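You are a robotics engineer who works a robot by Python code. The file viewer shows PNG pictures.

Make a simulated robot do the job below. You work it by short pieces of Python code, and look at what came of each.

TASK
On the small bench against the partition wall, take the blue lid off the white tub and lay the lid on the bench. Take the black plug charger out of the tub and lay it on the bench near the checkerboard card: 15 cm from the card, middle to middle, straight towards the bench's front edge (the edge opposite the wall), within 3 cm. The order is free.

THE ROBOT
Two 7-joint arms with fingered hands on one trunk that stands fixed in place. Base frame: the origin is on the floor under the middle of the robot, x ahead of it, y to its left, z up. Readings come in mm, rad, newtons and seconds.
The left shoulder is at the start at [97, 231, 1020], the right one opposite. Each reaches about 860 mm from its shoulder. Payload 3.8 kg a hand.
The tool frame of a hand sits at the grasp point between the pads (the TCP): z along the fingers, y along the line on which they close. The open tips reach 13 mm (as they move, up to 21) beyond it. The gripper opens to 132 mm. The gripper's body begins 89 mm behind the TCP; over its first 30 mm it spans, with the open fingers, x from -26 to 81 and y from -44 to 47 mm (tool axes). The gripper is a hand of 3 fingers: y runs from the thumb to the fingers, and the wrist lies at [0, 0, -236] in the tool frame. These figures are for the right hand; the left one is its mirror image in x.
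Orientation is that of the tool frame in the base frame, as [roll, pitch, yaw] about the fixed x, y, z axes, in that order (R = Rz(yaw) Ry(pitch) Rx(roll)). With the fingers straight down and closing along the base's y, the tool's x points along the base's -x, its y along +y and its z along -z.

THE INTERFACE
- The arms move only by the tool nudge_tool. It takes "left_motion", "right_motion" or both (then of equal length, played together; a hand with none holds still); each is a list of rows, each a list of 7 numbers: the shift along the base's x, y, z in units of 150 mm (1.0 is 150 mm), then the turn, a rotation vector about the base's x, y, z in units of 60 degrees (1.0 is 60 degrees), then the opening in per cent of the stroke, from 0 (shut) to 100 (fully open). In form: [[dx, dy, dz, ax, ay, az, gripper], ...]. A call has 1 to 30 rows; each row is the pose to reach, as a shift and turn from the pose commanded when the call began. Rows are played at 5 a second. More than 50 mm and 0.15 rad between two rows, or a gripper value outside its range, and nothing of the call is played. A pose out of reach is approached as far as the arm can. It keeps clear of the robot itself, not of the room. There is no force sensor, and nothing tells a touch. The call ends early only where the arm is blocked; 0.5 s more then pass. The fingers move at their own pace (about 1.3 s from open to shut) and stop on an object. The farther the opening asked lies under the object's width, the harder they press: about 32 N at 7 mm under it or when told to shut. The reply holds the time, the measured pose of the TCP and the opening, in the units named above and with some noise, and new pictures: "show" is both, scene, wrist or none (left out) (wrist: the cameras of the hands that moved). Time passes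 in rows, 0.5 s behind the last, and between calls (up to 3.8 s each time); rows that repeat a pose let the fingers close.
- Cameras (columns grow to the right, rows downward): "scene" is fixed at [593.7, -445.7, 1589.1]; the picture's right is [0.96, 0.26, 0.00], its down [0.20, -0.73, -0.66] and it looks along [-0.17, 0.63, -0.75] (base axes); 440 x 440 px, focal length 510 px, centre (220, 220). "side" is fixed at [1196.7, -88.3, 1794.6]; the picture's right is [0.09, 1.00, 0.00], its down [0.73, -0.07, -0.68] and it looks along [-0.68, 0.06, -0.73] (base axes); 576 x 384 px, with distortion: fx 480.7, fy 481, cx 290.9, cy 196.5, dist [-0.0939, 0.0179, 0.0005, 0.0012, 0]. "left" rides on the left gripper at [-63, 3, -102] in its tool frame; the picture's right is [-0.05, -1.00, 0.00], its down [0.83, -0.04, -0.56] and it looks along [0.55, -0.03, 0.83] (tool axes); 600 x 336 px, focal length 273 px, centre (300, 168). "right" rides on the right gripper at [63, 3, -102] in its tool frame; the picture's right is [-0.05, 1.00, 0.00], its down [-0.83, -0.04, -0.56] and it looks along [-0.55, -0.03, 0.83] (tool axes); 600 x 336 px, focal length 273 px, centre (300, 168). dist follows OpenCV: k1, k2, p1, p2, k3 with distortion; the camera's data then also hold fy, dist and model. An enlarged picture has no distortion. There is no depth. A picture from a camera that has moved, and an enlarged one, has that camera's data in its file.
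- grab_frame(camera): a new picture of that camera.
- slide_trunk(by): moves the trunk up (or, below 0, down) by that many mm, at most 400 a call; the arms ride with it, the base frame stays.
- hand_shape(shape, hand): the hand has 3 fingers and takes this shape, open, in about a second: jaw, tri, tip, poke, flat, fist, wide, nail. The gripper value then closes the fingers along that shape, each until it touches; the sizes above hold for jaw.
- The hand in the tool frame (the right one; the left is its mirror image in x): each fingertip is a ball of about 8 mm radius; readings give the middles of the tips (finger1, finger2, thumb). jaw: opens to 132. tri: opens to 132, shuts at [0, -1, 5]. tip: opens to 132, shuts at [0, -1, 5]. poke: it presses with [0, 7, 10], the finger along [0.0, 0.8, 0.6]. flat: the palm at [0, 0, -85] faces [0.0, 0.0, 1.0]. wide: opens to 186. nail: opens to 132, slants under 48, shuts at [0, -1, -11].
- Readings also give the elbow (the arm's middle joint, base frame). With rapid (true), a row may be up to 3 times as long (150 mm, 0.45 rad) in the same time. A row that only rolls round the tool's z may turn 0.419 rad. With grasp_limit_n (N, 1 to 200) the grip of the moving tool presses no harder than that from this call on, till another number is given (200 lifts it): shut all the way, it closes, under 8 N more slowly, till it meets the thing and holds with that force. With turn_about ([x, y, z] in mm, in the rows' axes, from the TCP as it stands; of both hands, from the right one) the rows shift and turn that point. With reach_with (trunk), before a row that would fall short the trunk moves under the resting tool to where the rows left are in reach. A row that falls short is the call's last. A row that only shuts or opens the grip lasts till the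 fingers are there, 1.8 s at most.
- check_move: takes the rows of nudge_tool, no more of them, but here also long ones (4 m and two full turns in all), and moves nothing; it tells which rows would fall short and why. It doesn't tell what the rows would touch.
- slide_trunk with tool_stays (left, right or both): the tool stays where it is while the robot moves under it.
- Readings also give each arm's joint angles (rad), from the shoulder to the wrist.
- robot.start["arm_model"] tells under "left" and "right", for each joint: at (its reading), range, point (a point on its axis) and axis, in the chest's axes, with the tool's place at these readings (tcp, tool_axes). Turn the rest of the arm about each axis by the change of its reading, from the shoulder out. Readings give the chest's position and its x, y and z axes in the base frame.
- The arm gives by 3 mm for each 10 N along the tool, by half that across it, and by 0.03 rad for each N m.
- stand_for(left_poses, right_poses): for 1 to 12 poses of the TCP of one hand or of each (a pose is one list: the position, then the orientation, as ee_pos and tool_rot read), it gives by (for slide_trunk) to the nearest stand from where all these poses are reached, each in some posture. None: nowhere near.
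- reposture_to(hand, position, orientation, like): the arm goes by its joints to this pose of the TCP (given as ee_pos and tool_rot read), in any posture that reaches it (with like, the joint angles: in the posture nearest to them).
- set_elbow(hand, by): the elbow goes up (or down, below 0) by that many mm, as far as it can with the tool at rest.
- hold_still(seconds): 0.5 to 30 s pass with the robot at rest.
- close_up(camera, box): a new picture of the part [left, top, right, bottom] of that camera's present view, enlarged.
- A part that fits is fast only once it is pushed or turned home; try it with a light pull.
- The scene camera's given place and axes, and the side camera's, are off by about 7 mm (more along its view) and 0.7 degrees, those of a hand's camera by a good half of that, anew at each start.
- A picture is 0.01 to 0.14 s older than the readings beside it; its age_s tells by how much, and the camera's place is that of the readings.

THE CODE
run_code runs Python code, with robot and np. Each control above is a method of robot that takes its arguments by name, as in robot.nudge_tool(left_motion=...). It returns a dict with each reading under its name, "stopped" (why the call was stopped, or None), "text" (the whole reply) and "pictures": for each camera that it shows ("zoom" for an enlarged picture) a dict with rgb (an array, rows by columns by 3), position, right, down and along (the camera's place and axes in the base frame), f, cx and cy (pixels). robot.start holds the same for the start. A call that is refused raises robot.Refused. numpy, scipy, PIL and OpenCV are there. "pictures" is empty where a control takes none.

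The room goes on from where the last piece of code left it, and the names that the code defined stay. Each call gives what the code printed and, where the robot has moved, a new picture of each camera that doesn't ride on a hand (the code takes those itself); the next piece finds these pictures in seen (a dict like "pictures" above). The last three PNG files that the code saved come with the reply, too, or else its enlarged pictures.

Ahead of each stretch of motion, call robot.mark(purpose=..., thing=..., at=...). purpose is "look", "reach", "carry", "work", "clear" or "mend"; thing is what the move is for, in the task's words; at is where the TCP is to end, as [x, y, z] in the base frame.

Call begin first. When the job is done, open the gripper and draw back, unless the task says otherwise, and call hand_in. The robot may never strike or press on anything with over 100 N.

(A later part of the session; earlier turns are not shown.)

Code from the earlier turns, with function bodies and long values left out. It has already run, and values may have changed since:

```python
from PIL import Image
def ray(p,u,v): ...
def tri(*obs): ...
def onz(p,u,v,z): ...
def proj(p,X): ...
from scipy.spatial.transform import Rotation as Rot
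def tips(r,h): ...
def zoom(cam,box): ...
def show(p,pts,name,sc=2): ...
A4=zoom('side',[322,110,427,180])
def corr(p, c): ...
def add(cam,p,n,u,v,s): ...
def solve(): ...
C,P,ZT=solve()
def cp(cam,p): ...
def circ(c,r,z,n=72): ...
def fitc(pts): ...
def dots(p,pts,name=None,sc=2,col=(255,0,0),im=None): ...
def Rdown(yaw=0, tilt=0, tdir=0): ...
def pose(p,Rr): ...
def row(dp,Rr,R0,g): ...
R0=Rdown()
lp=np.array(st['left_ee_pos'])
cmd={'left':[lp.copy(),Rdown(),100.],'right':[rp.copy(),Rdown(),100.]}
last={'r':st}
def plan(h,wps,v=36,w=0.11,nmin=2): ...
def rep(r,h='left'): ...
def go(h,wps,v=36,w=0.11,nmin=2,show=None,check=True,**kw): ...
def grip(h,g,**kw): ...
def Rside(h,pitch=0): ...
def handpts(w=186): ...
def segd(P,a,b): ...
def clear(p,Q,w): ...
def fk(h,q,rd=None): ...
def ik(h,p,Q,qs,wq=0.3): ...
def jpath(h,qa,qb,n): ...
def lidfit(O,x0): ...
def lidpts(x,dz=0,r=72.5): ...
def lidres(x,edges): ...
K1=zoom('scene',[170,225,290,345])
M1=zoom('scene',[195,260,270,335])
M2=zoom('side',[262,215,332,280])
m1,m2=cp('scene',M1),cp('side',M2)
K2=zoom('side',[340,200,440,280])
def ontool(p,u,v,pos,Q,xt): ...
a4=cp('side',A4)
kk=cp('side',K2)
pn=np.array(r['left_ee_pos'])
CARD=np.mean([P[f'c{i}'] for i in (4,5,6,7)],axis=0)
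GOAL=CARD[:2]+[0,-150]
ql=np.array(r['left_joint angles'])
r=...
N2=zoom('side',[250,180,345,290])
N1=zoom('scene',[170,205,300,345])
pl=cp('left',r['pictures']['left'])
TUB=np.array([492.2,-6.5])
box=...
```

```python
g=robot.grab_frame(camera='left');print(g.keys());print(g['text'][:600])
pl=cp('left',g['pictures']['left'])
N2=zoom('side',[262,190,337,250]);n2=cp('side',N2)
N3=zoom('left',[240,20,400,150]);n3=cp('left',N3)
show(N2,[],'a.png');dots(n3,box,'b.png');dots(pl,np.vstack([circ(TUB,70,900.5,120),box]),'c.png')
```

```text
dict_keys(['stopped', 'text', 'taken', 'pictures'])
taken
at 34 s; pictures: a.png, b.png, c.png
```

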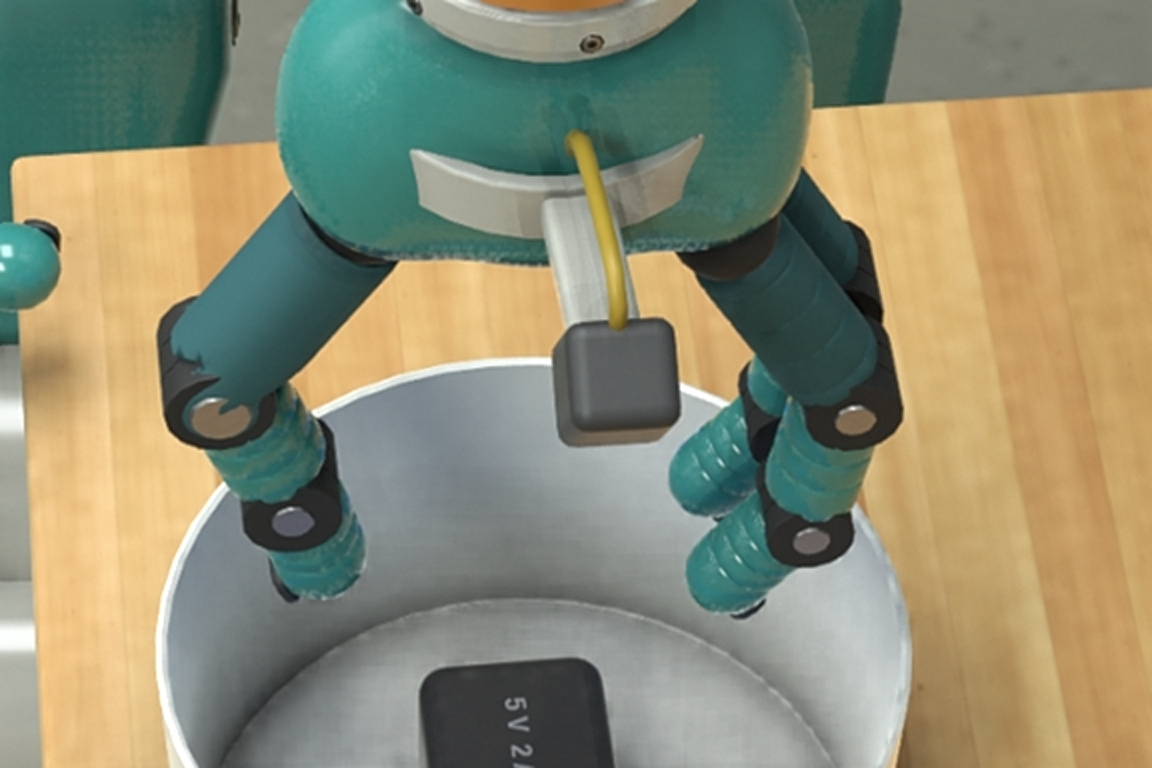

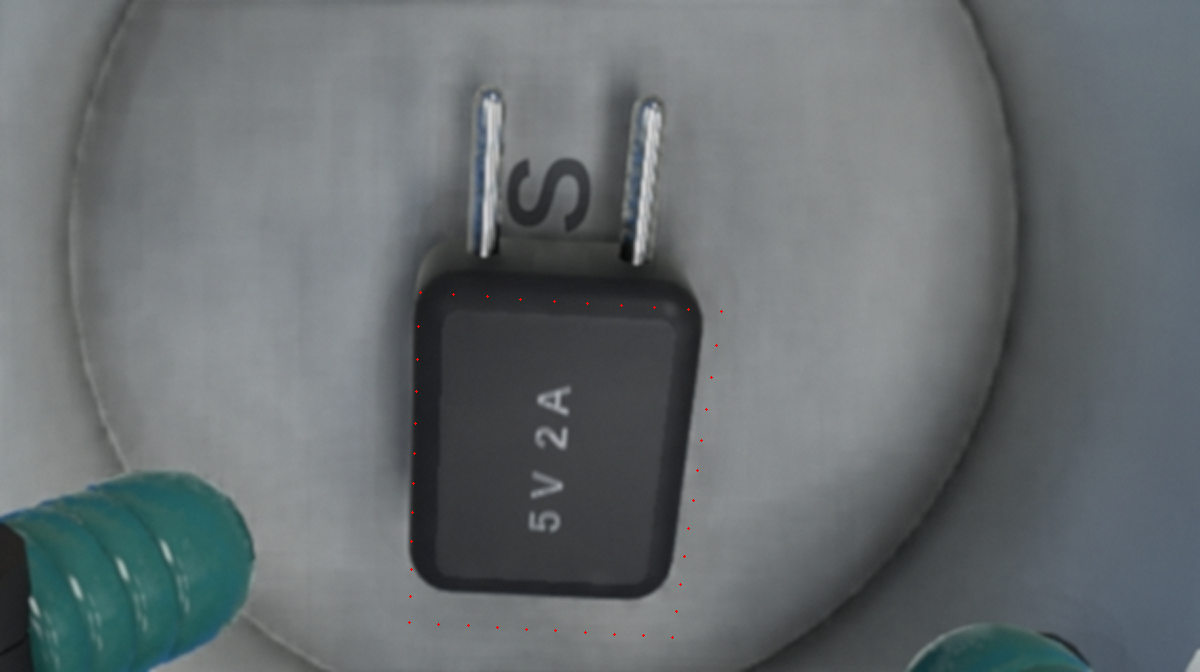

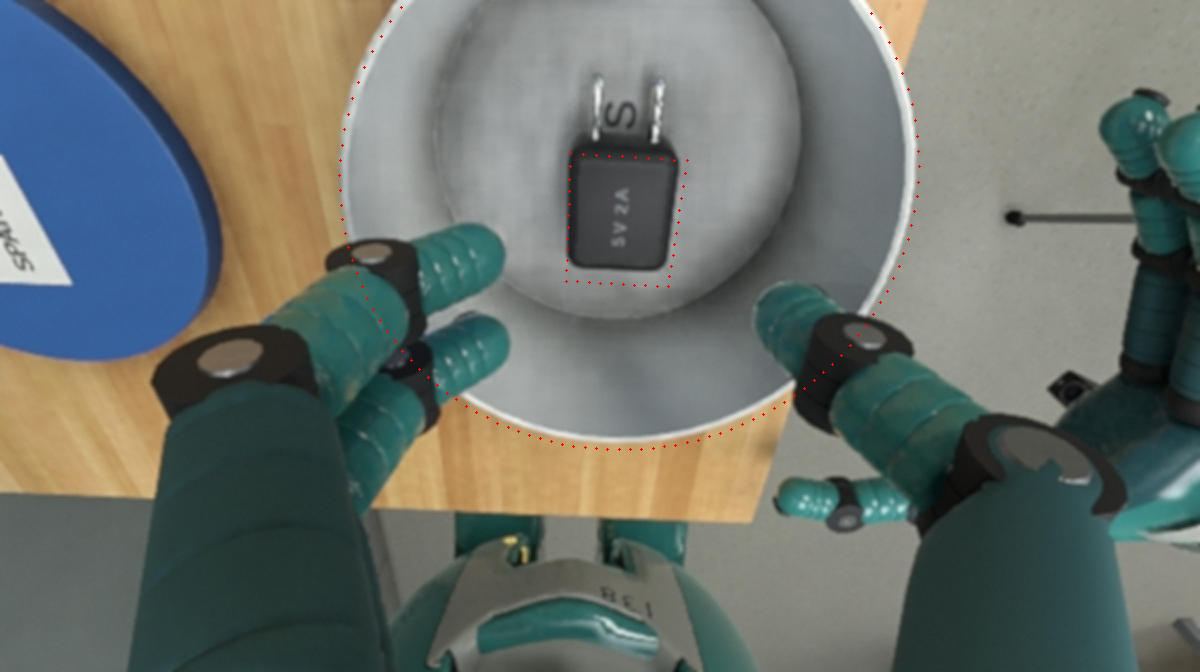

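```python
pn=np.array(r['left_ee_pos']);Qn=Rot.from_euler('xyz',r['left_tool_rot'])
print('thumb J1, outer, J2, outer',[ontool(n2,*uv,pn,Qn,-12) for uv in ((220,418),(165,418),(293,521),(244,524))])
print('finger J1, outer, J2, outer',[ontool(n2,*uv,pn,Qn,-22) for uv in ((856,420),(903,416),(811,541),(854,538))])
for nm,a,b,c in (('5',(308,356),(549,354),(545,521)),('V',(343,364),(552,373),(547,486)),('2',(386,374),(556,398),(551,437)),('A',(417,381),(558,415),(554,401))):
    print(nm,tri((m1,a[0]/2,a[1]/2),(m2,b[0]/2,b[1]/2),(n3,c[0]/2,c[1]/2)),onz(n3,c[0]/2,c[1]/2,858).round(1))
print([onz(n3,u/2,v/2,858).round(1) for u,v in ((443,310),(675,320),(648,585),(436,575))])
print([onz(n3,u/2,v/2,855).round(1) for u,v in ((412,440),(690,450),(540,597))])
print('rim',[(z,fitc([onz(pl,u/2,v/2,z) for u,v in ((345,160),(403,3),(868,3),(915,160),(620,441),(470,405),(780,399))])) for z in (899,900.5,902)])
print('table check',onz(pl,751/2,522/2,831.2).round(1))
```

```text
thumb J1, outer, J2, outer [array([-12. , -57.1, -50. ]), array([-12. , -66.7, -51.1]), array([-12. , -44.7, -20.5]), array([-12. , -53.5, -20.7])]
finger J1, outer, J2, outer [array([-22. ,  53.7, -48.4]), array([-22. ,  62. , -48.5]), array([-22. ,  47.2, -16. ]), array([-22. ,  55. , -15.9])]
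5 (array([474.4,  -7.5, 858.3]), [0.8, 0.8, 1.4]) [475.8  -7.1 858. ]
V (array([479.5,  -7.3, 858.4]), [0.6, 0.7, 1.2]) [480.6  -6.9 858. ]
2 (array([485.9,  -7.2, 858.3]), [0.7, 0.6, 1.2]) [487.   -6.9 858. ]
A (array([490.5,  -7.3, 858.4]), [0.7, 0.7, 1.3]) [491.6  -6.9 858. ]
[array([501.8,   7.2, 858. ]), array([502.4, -20.4, 858. ]), array([467.5, -21.5, 858. ]), array([467.2,   6.6, 858. ])]
[array([484.4,  10.5, 855. ]), array([485.3, -24.9, 855. ]), array([463.3,  -7.5, 855. ])]
rim [(899, (array([493.2,  -6.5,  69.8]), np.float64(1.2))), (900.5, (array([493.8,  -6.4,  69. ]), np.float64(1.2))), (902, (array([494.5,  -6.3,  68.1]), np.float64(1.2)))]
table check [301.3 -96.1 831.2]
at 34 s; pictures: none, as the robot has not moved
```

```python
r=go('left',[((486,-6.7,885),None,26),((486,-6.7,856.5),None,26)],v=17,show='wrist')
print(tips(r,'left').round(1))
N2=zoom('side',[255,200,340,280]);N1=zoom('scene',[175,225,295,345])
show(N2,[],'a.png');show(N1,[],'b.png');dots(cp('left',r['pictures']['left']),circ((493,-6.5),69.5,900,120),'c.png')
```

```text
t 35.5 stopped None pos [486.8, -6.0, 858.4] rot [-3.141, 0.004, -3.127] w 49.6 tips [[-11.7, 31.3, 4.8], [12.0, 32.0, 5.1], [-0.2, -33.2, 3.5]] q [2.52, 0.768, -1.682, 1.674, -1.154, 1.356, -0.209]
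[[498.1  25.5 853.6]
 [474.4  25.8 853.2]
 [487.5 -39.2 854.9]]
at 35 s; pictures: scene, side, a.png, b.png, c.png
```

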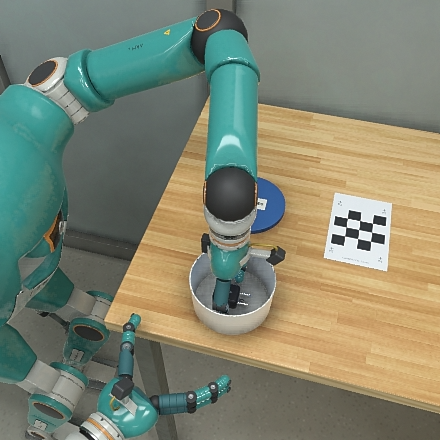

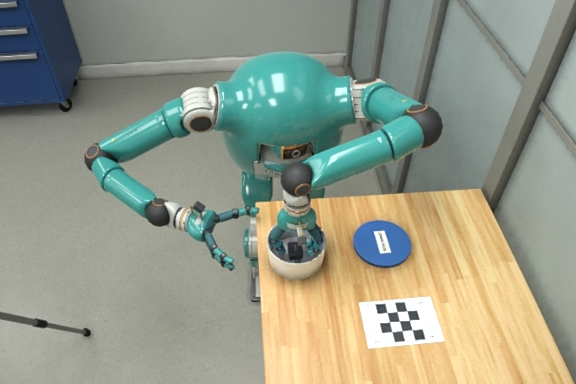

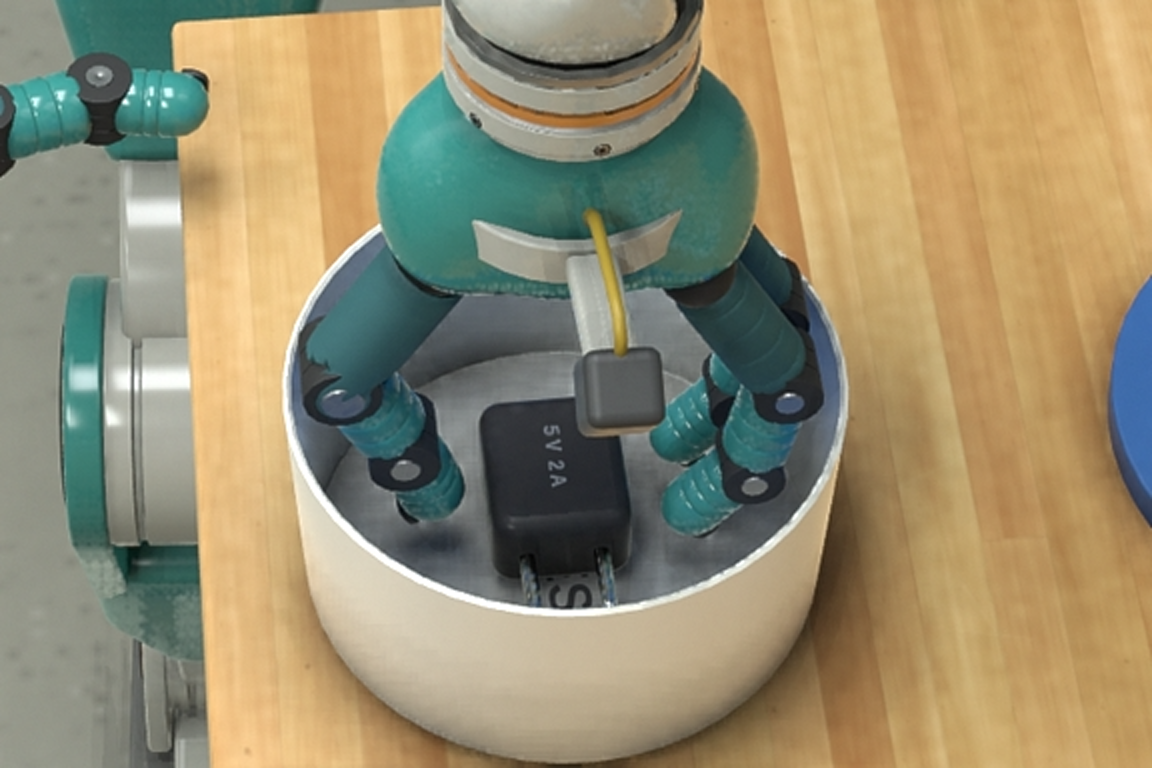

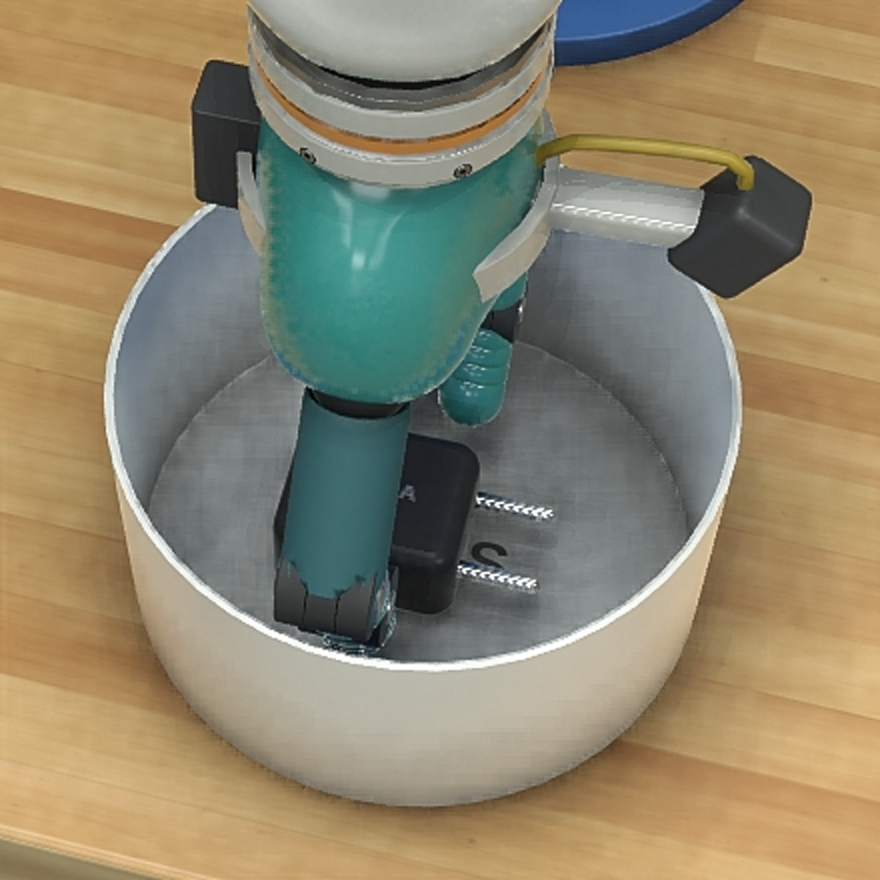

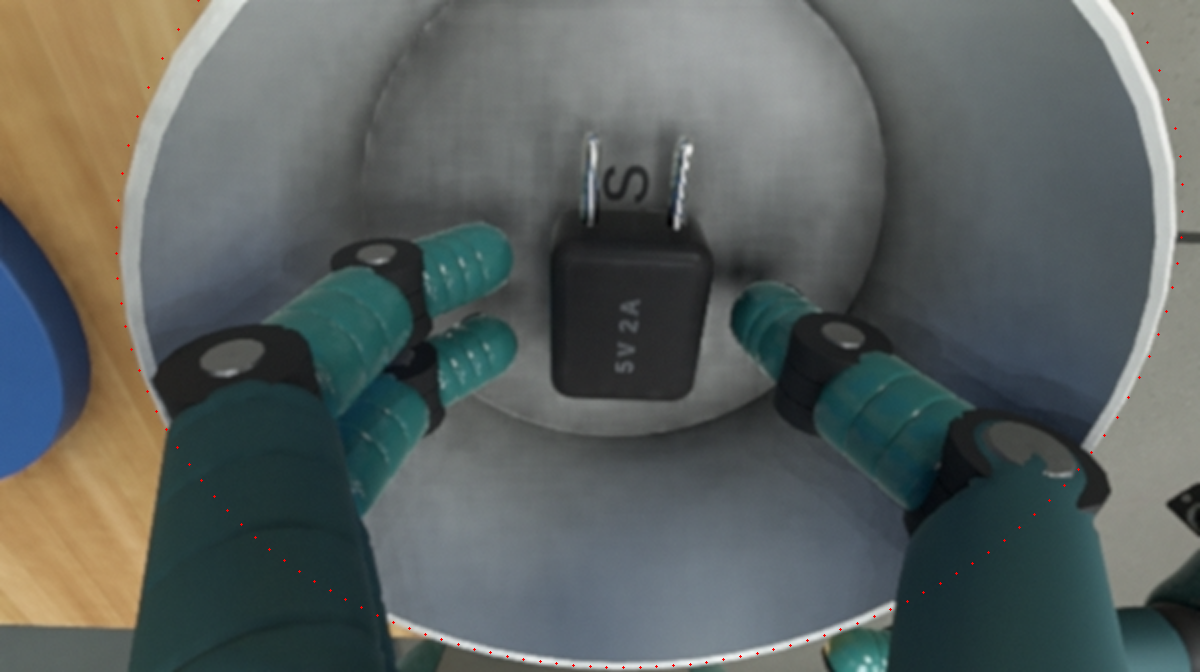

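```python
d=np.array([-1.5,-0.7,-4.0])
rows=[[*map(float,d*0.6/150),0,0,0,24],[*map(float,d/150),0,0,0,22],[*map(float,d/150),0,0,0,12]]
r=robot.nudge_tool(left_motion=rows,grasp_limit_n=15,show='wrist');last['r']=r
cmd['left']=[cmd['left'][0]+d,cmd['left'][1],12.];rep(r);print(tips(r,'left').round(1))
N2=zoom('side',[255,200,340,280]);N1=zoom('scene',[175,225,295,345])
show(N2,[],'a.png');show(N1,[],'b.png');show(r['pictures']['left'],[],'c.png')
```

```text
t 37.0 stopped None pos [485.1, -7.8, 853.3] rot [-3.141, 0.004, -3.127] w 34.1 tips [[-12.0, 25.2, 5.3], [12.3, 23.9, 5.4], [-1.1, -23.6, 3.0]] q [2.515, 0.764, -1.684, 1.681, -1.161, 1.347, -0.202]
[[496.8  17.6 848. ]
 [472.5  15.9 847.8]
 [486.6 -31.4 850.3]]
at 37 s; pictures: scene, side, a.png, b.png, c.png
```

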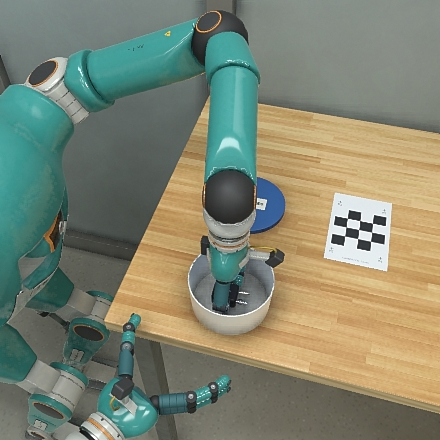

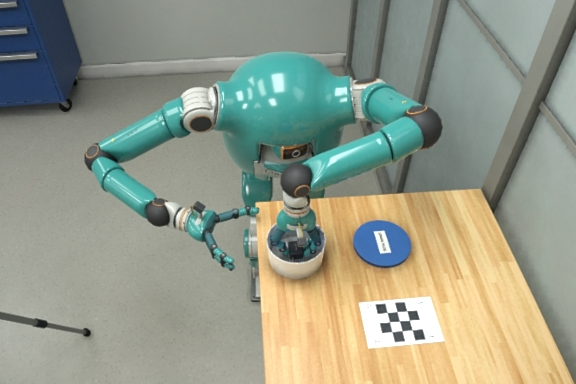

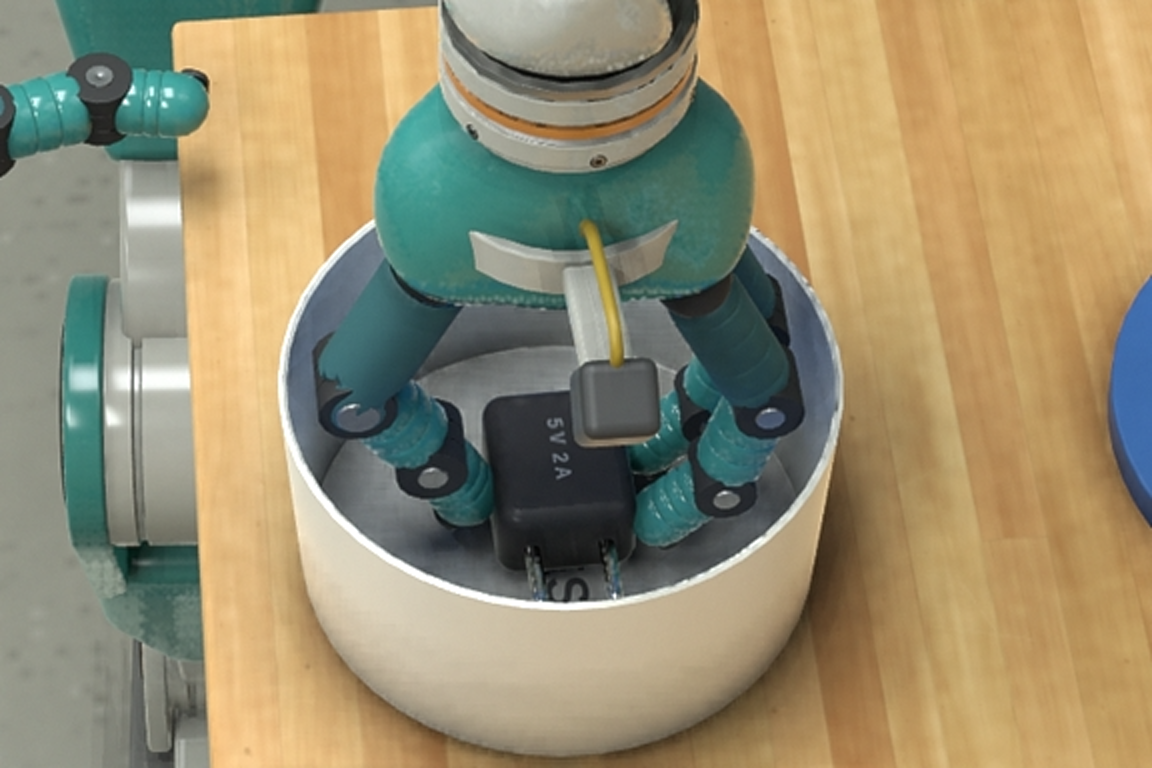

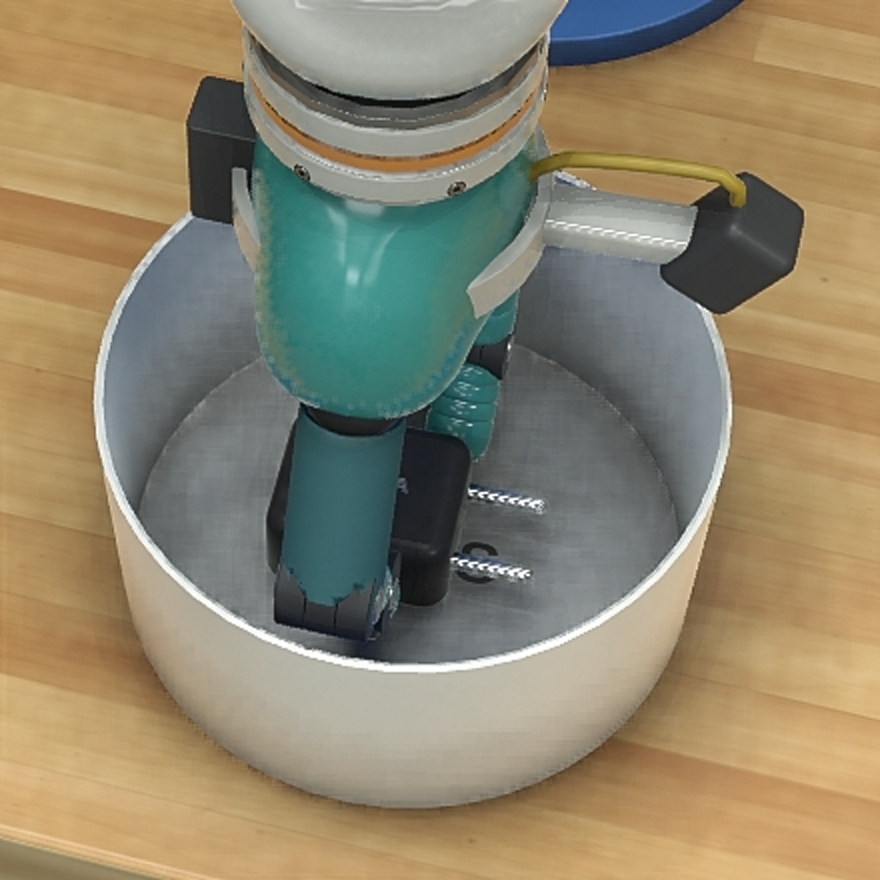

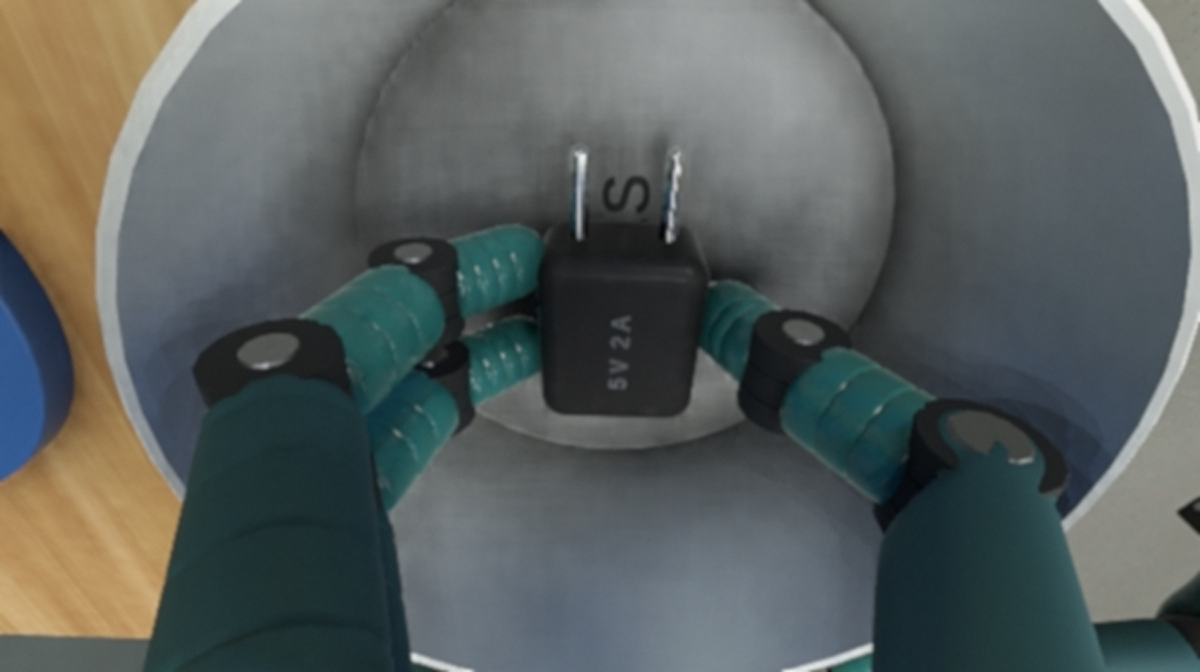

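```python
pl=cp('left',r['pictures']['left'])
print('charger text middle',onz(pl,620/2,352/2,858).round(1))
p0=cmd['left'][0]
robot.mark(purpose='carry',thing='black plug charger',at=[689,60,851])
wps=[(p0+[0.5,0,35],None,None),(p0+[4,1,76],None,None),((540,10,945),None,None),((625,38,922),None,None),((680,57,880),None,None),((688,59.5,859),None,None)]
r=go('left',wps,v=26,show='wrist')
print(tips(r,'left').round(1),r['chest position'])
N2=zoom('side',[270,260,460,384]);N1=zoom('scene',[270,190,420,340])
gm=[[*GOAL,831.2],[*CARD]]
show(cp('side',N2),gm,'a.png');show(cp('scene',N1),gm,'b.png');show(cp('left',r['pictures']['left']),gm,'c.png')
```

```text
charger text middle [480.9  -6.4 858. ]
t 40.2 stopped None pos [689.5, 58.7, 858.5] rot [-3.141, 0.002, -3.127] w 23.0 tips [[-11.9, 19.1, 5.2], [11.9, 18.7, 4.4], [0.0, -19.6, 4.3]] q [2.351, 0.443, -1.665, 0.471, -1.187, 1.62, -1.04]
[[701.1  78.  853.3]
 [677.3  77.2 854.1]
 [689.8  39.1 854.2]] [55.2, -0.5, 999.1]
at 40 s; pictures: scene, side, a.png, b.png, c.png
```

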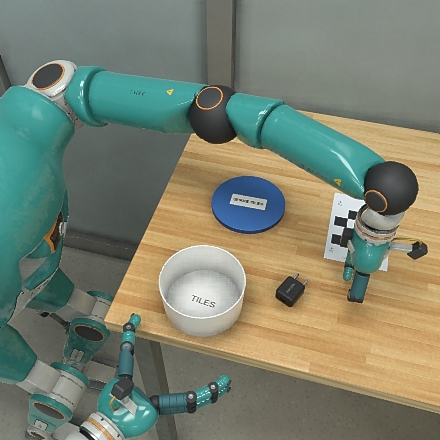

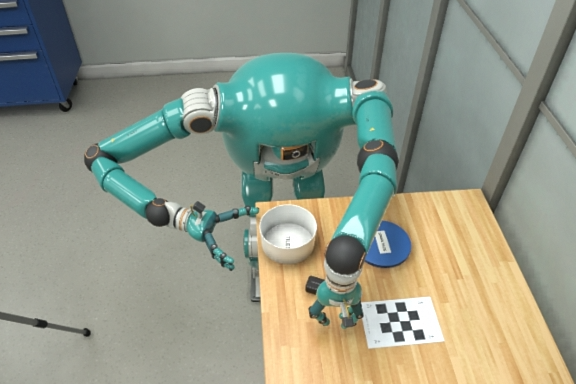

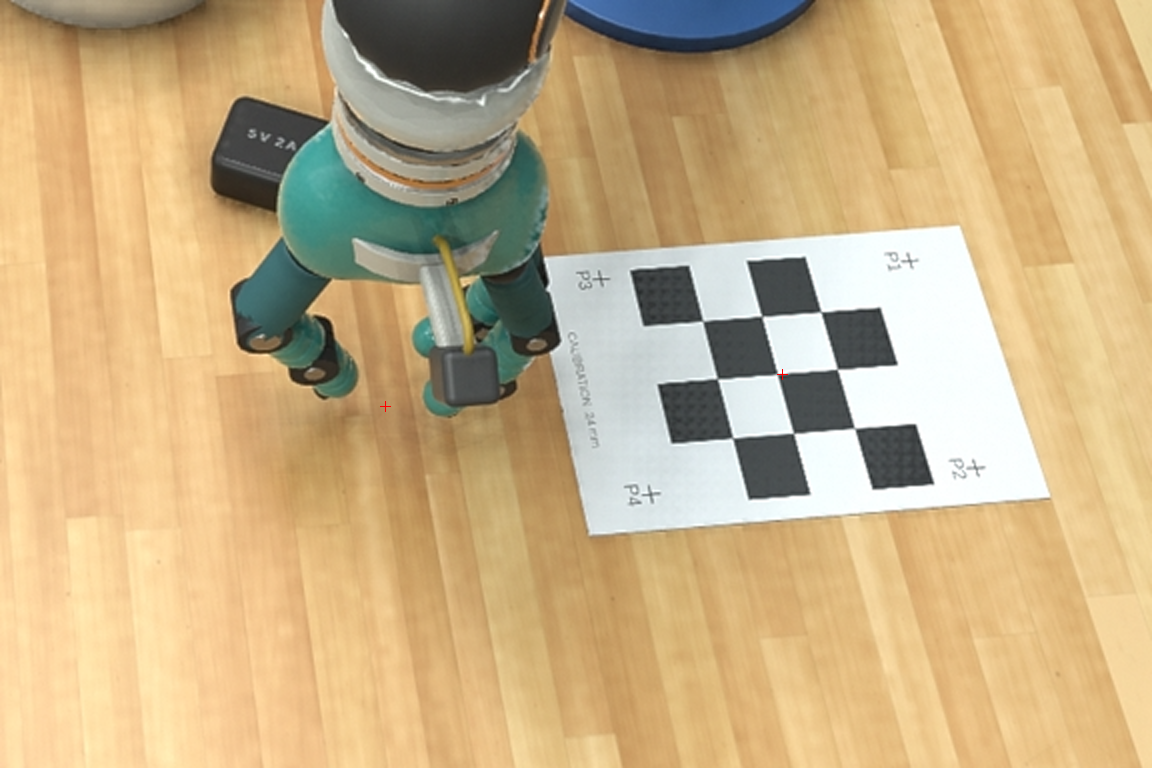

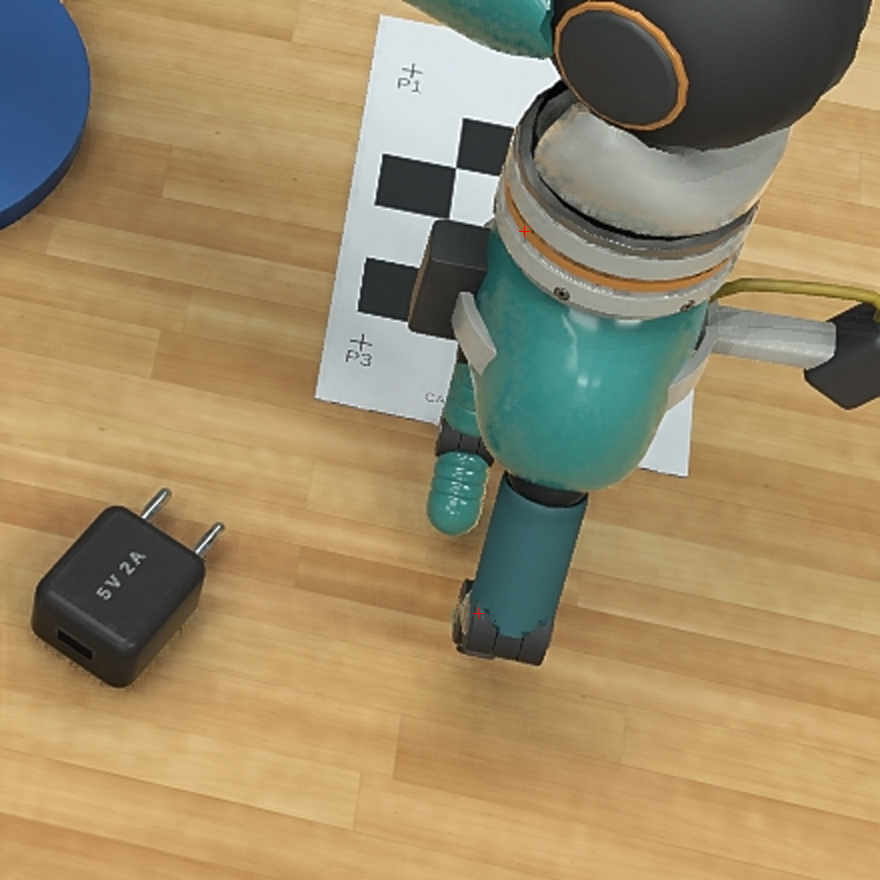

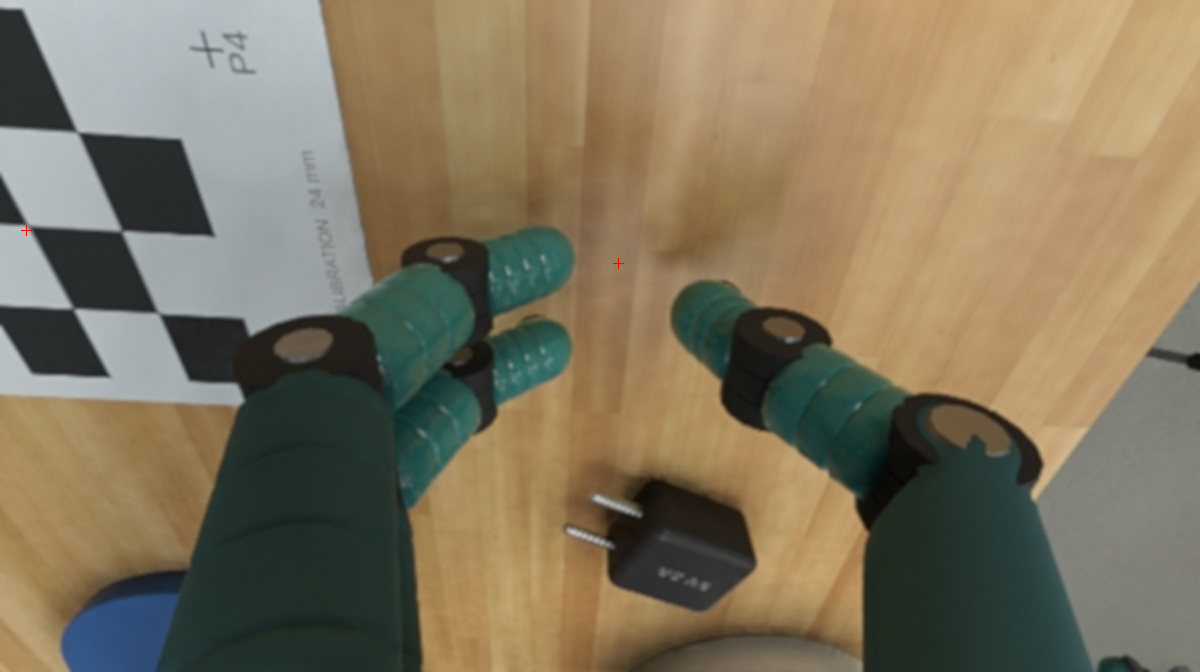

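```python
M1=zoom('scene',[260,258,325,323]);M2=zoom('scene',[150,235,255,340]);M3=zoom('side',[250,195,345,305])
M4=zoom('left',[270,225,400,320])
m1,m2,m3,m4=cp('scene',M1),cp('scene',M2),cp('side',M3),cp('left',M4)
Image.fromarray(np.hstack([show(M1,[],None),show(M2,[],None)])).save('a.png');show(M3,[],'b.png');show(M4,[],'c.png')
```

```text
at 40 s; pictures: a.png, b.png, c.png
```

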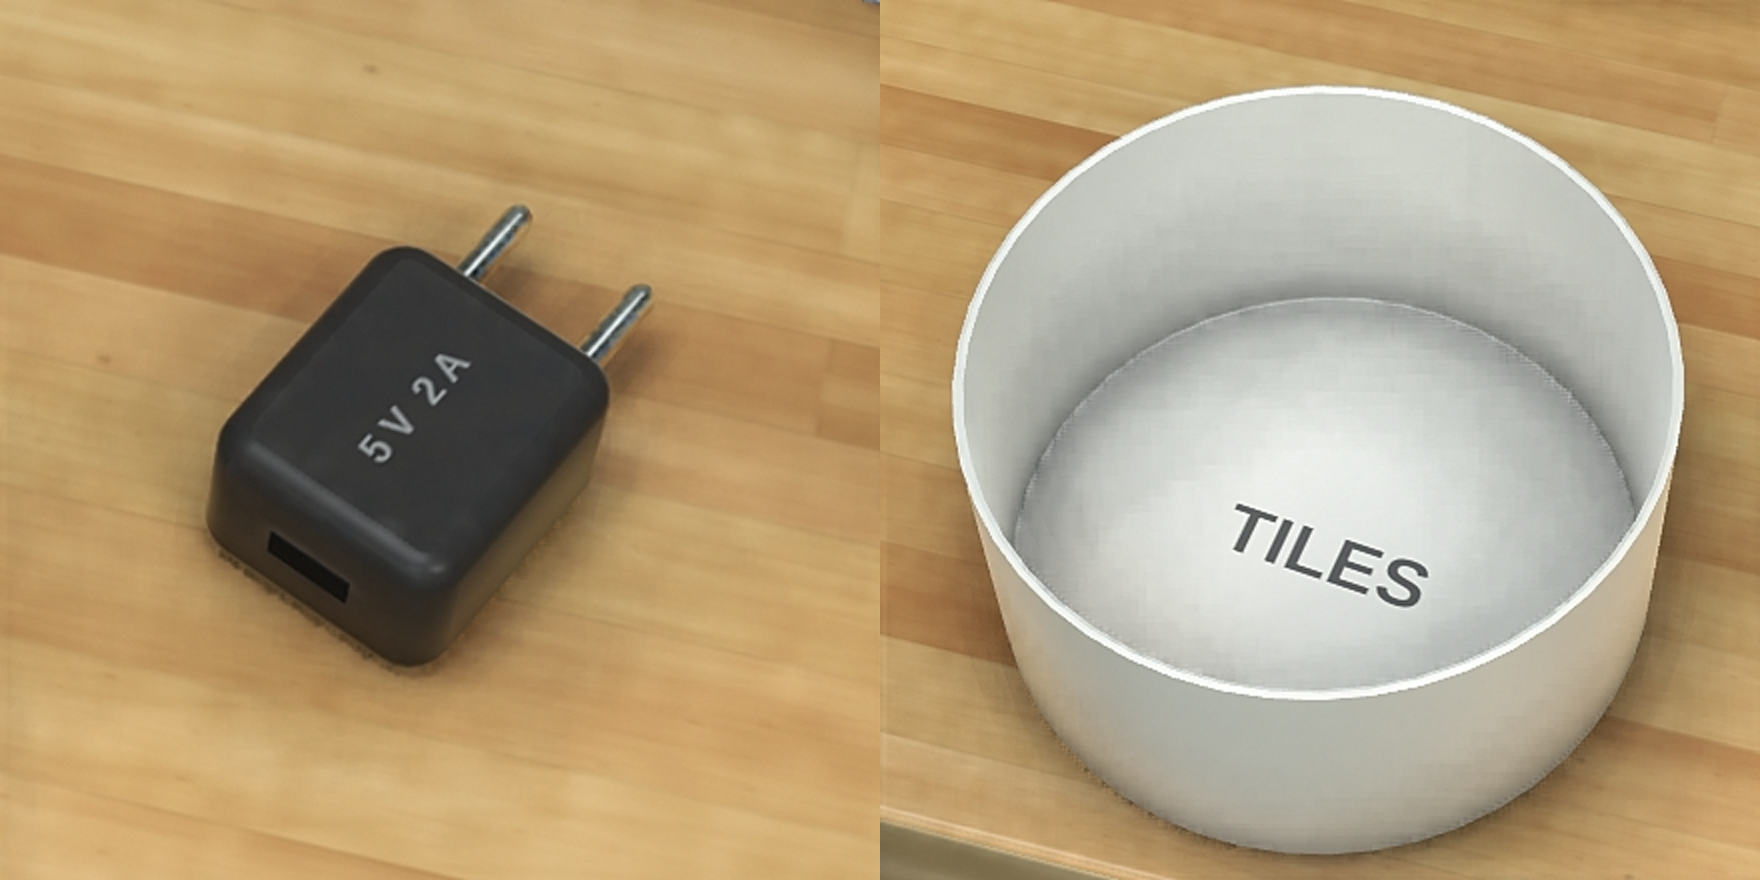

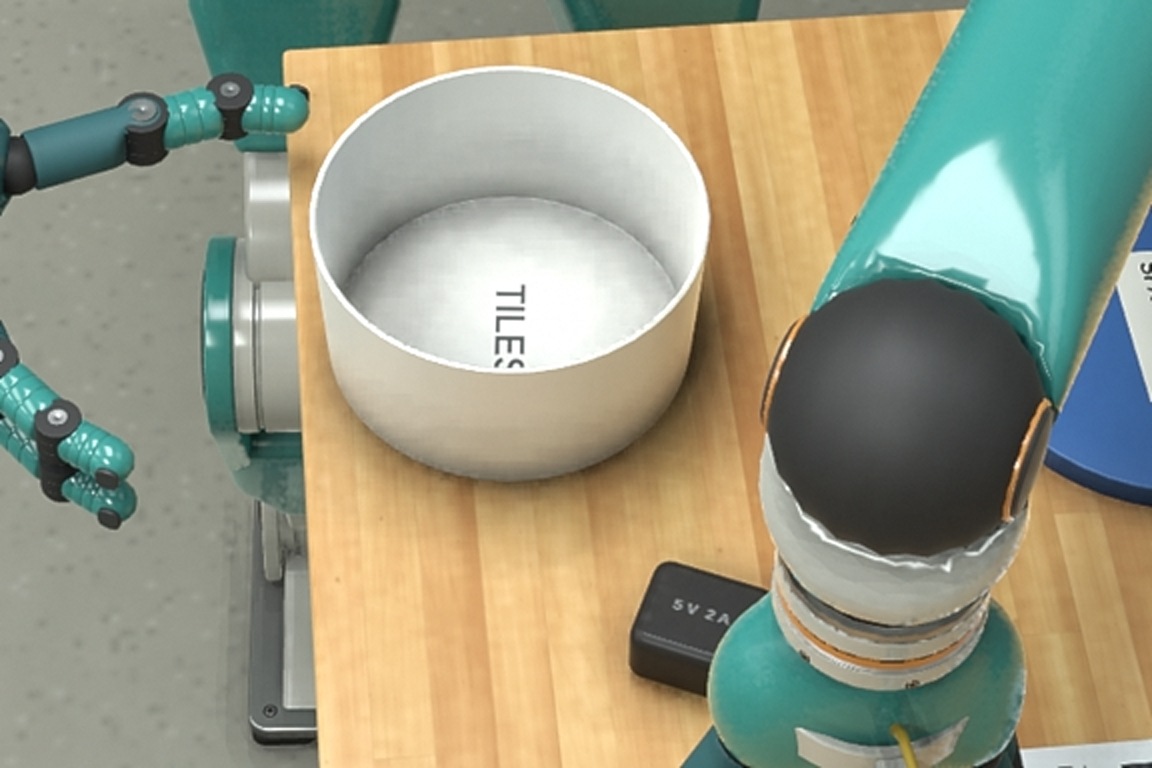

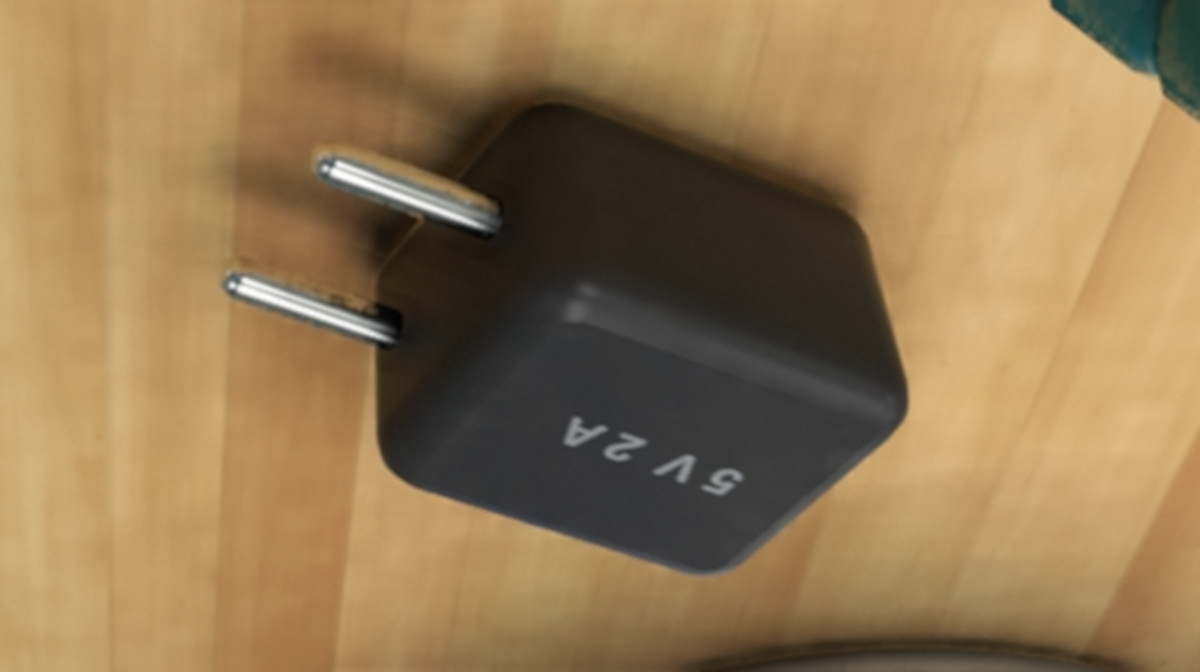

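```python
T=[]
for nm,a,b,c in (('5',(376,448),(679,605),(724,482)),('V',(399,422),(693,609),(674,467)),('2',(429,388),(711,614),(624,447)),('A',(454,364),None,(583,433)),('pin1',(523,211),None,(230,284)),('pin2',(644,291),None,(323,167))):
    o=[(m1,a[0]/2,a[1]/2),(m4,c[0]/2,c[1]/2)]
    if b:o.append((m3,b[0]/2,b[1]/2))
    X,e=tri(*o);T.append(X);print(nm,X,e,onz(m1,a[0]/2,a[1]/2,856.5 if len(nm)==1 else 844).round(1),onz(m4,c[0]/2,c[1]/2,856.5 if len(nm)==1 else 844).round(1))
cs=np.array([onz(m1,u/2,v/2,856.5) for u,v in ((403,258),(592,376),(435,548),(243,425))]);print(cs.round(1),cs.mean(0))
print('yaw',np.degrees(np.arctan2(*((cs[0]+cs[1]-cs[2]-cs[3])[1::-1]))),np.degrees(np.arctan2(*((T[4]-T[5])[1::-1])))-90)
print('tub',fitc([onz(m2,(u-880)/2,v/2,900.5) for u,v in ((952,395),(1325,86),(1684,385),(1320,699))]),fitc([onz(m3,u/2,v/2,900.5) for u,v in ((310,220),(510,66),(711,215),(515,374))]))
a,b=onz(m2,(1243-880)/2,528/2,833),onz(m2,(1405-880)/2,585/2,833);print(a,b,np.degrees(np.arctan2(*((b-a)[1::-1]))))
```

```text
5 [581.6  22.6 854.7] [0.2, 0.3, 0.1] [581.5  21.7 856.5] [584.7  23.2 856.5]
V [583.5  27.3 854.5] [0.1, 0.1, 0.2] [583.5  26.1 856.5] [586.8  28.3 856.5]
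2 [586.3  32.9 854.7] [0.3, 0.4, 0.2] [586.3  32.  856.5] [589.7  33.4 856.5]
A [588.8  37.1 854.9] [0.3, 0.3] [588.7  36.4 856.5] [591.7  37.4 856.5]
pin1 [593.3  70.6 843.3] [0.1, 0.1] [593.3  70.2 844. ] [594.4  70.5 844. ]
pin2 [610.3  62.5 843. ] [0.1, 0.1] [610.3  62.  844. ] [611.6  62.5 844. ]
[[579.8  50.4 856.5]
 [605.6  39.1 856.5]
 [591.    9.4 856.5]
 [564.9  20.7 856.5]] [585.31820869  29.87477698 856.5       ]
yaw 63.61047930696912 64.52357371015634
tub (array([446.1, -21.8,  69.7]), np.float64(0.1)) (array([446.3, -21.9,  70. ]), np.float64(0.0))
[427.3455912  -18.93233322 833.        ] [462.92388887 -23.18823525 833.        ] -6.821350490364519
at 40 s; pictures: none, as the robot has not moved
```

```python
CH=np.array([585.2,30.3]);Qc=Rdown(64)
robot.mark(purpose='mend',thing='black plug charger, which slipped out on the way',at=[585,30,848])
r=go('left',[((665,52,878),Rdown(14),22),((615,38,889),Rdown(46),30),((*CH,880),Qc,30)],v=26,w=0.12,show='wrist')
print(tips(r,'left').round(1),r['left_elbow'])
def chbox(c,yaw,z,a=21,b=17.5):
    pts=[[u,v] for u in np.linspace(-a,a,12) for v in (-b,b)]+[[u,v] for v in np.linspace(-b,b,10) for u in (-a,a)]+[[0,0]]
    pts=np.c_[np.array(pts),np.zeros(len(pts))]
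    return Rot.from_euler('z',yaw,degrees=True).apply(pts)+[c[0],c[1],z]
N3=zoom('left',[220,60,400,200]);n3=cp('left',N3)
dots(n3,chbox(CH,64,854.8,17,14),'a.png');show(r['pictures']['left'],[],'b.png')
```

```text
t 42.7 stopped None pos [587.2, 30.8, 879.8] rot [3.137, 0.0, -2.021] w 54.5 tips [[-11.5, 34.8, 6.3], [11.8, 34.5, 5.3], [-0.3, -37.4, 3.6]] q [2.531, 0.721, -1.791, 1.257, -1.054, 1.438, 0.513]
[[560.8  56.3 873.7]
 [551.   35.2 874.7]
 [621.   14.8 876. ]] [397.8, 260.6, 1141.1]
at 43 s; pictures: scene, side, a.png, b.png
```

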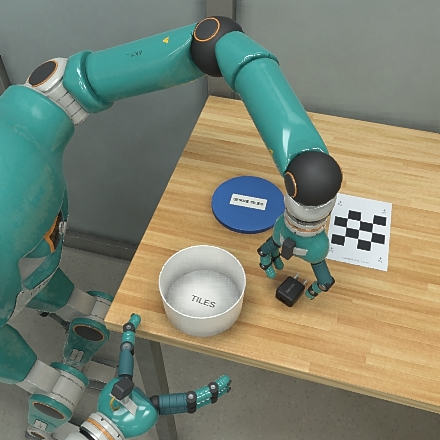

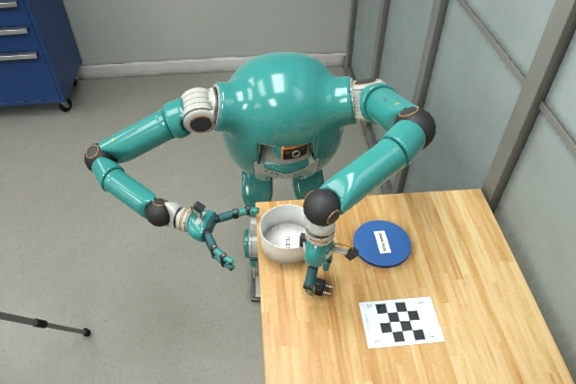

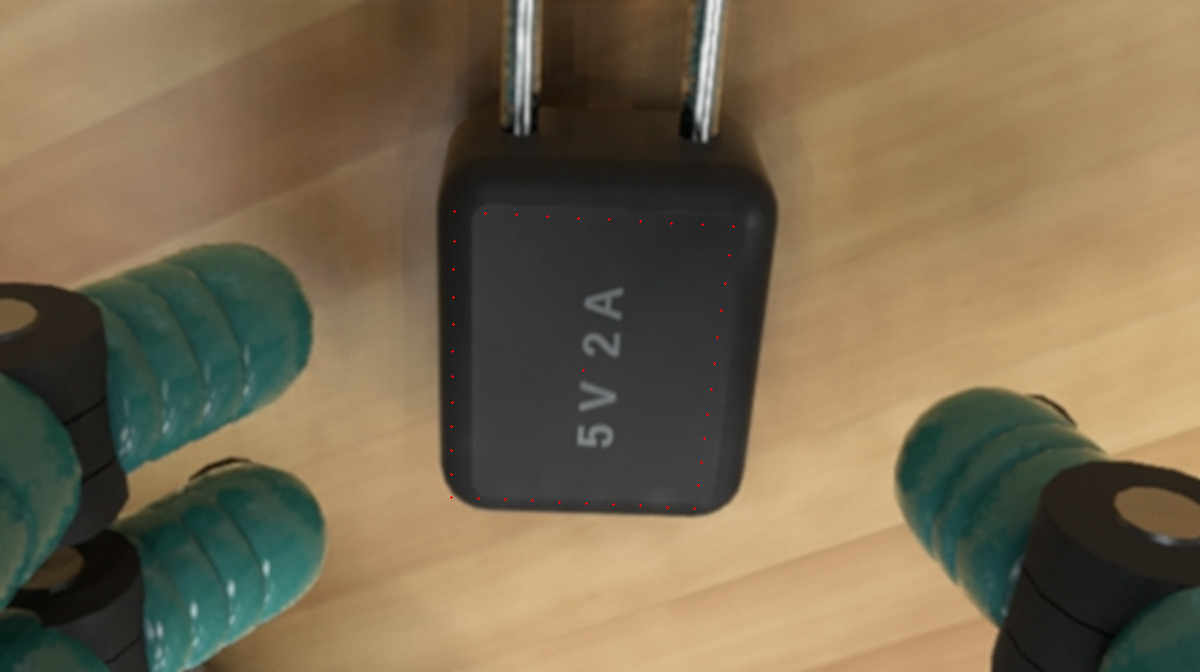

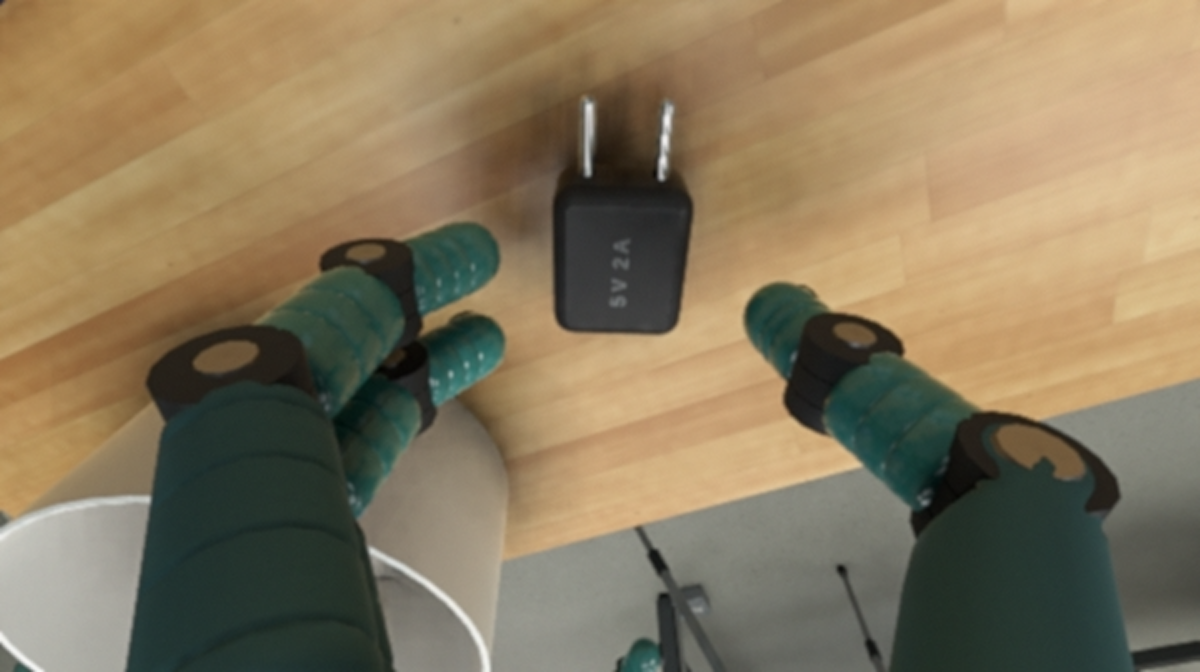

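```python
cs=np.array([onz(n3,u/2,v/2,854.8) for u,v in ((472,203),(746,213),(714,502),(466,495))]);print(cs.round(1),cs.mean(0).round(1))
r=go('left',[((585.6,30.3,847.5),None,26)],v=14,show='wrist')
print(tips(r,'left').round(1))
N3=zoom('left',[220,70,400,220]);n3=cp('left',N3)
dots(n3,chbox(CH,64,854.8,17,14),'a.png')
N1=zoom('scene',[250,245,335,330]);show(cp('scene',N1),tips(r,'left'),'b.png')
N2=zoom('side',[285,255,355,320]);show(cp('side',N2),tips(r,'left'),'c.png')
```

```text
[[582.1  51.8 854.8]
 [606.9  40.2 854.8]
 [592.7   8.8 854.8]
 [566.9  20.7 854.8]] [587.1  30.4 854.8]
t 43.8 stopped None pos [585.8, 31.4, 848.5] rot [3.139, 0.0, -2.024] w 49.0 tips [[-12.8, 33.2, 5.0], [11.8, 32.3, 4.9], [0.2, -32.6, 3.8]] q [2.487, 0.723, -1.803, 1.299, -1.086, 1.381, 0.532]
[[561.5  57.5 843.6]
 [551.6  34.9 843.7]
 [615.   17.  844.6]]
at 44 s; pictures: scene, side, a.png, b.png, c.png
```

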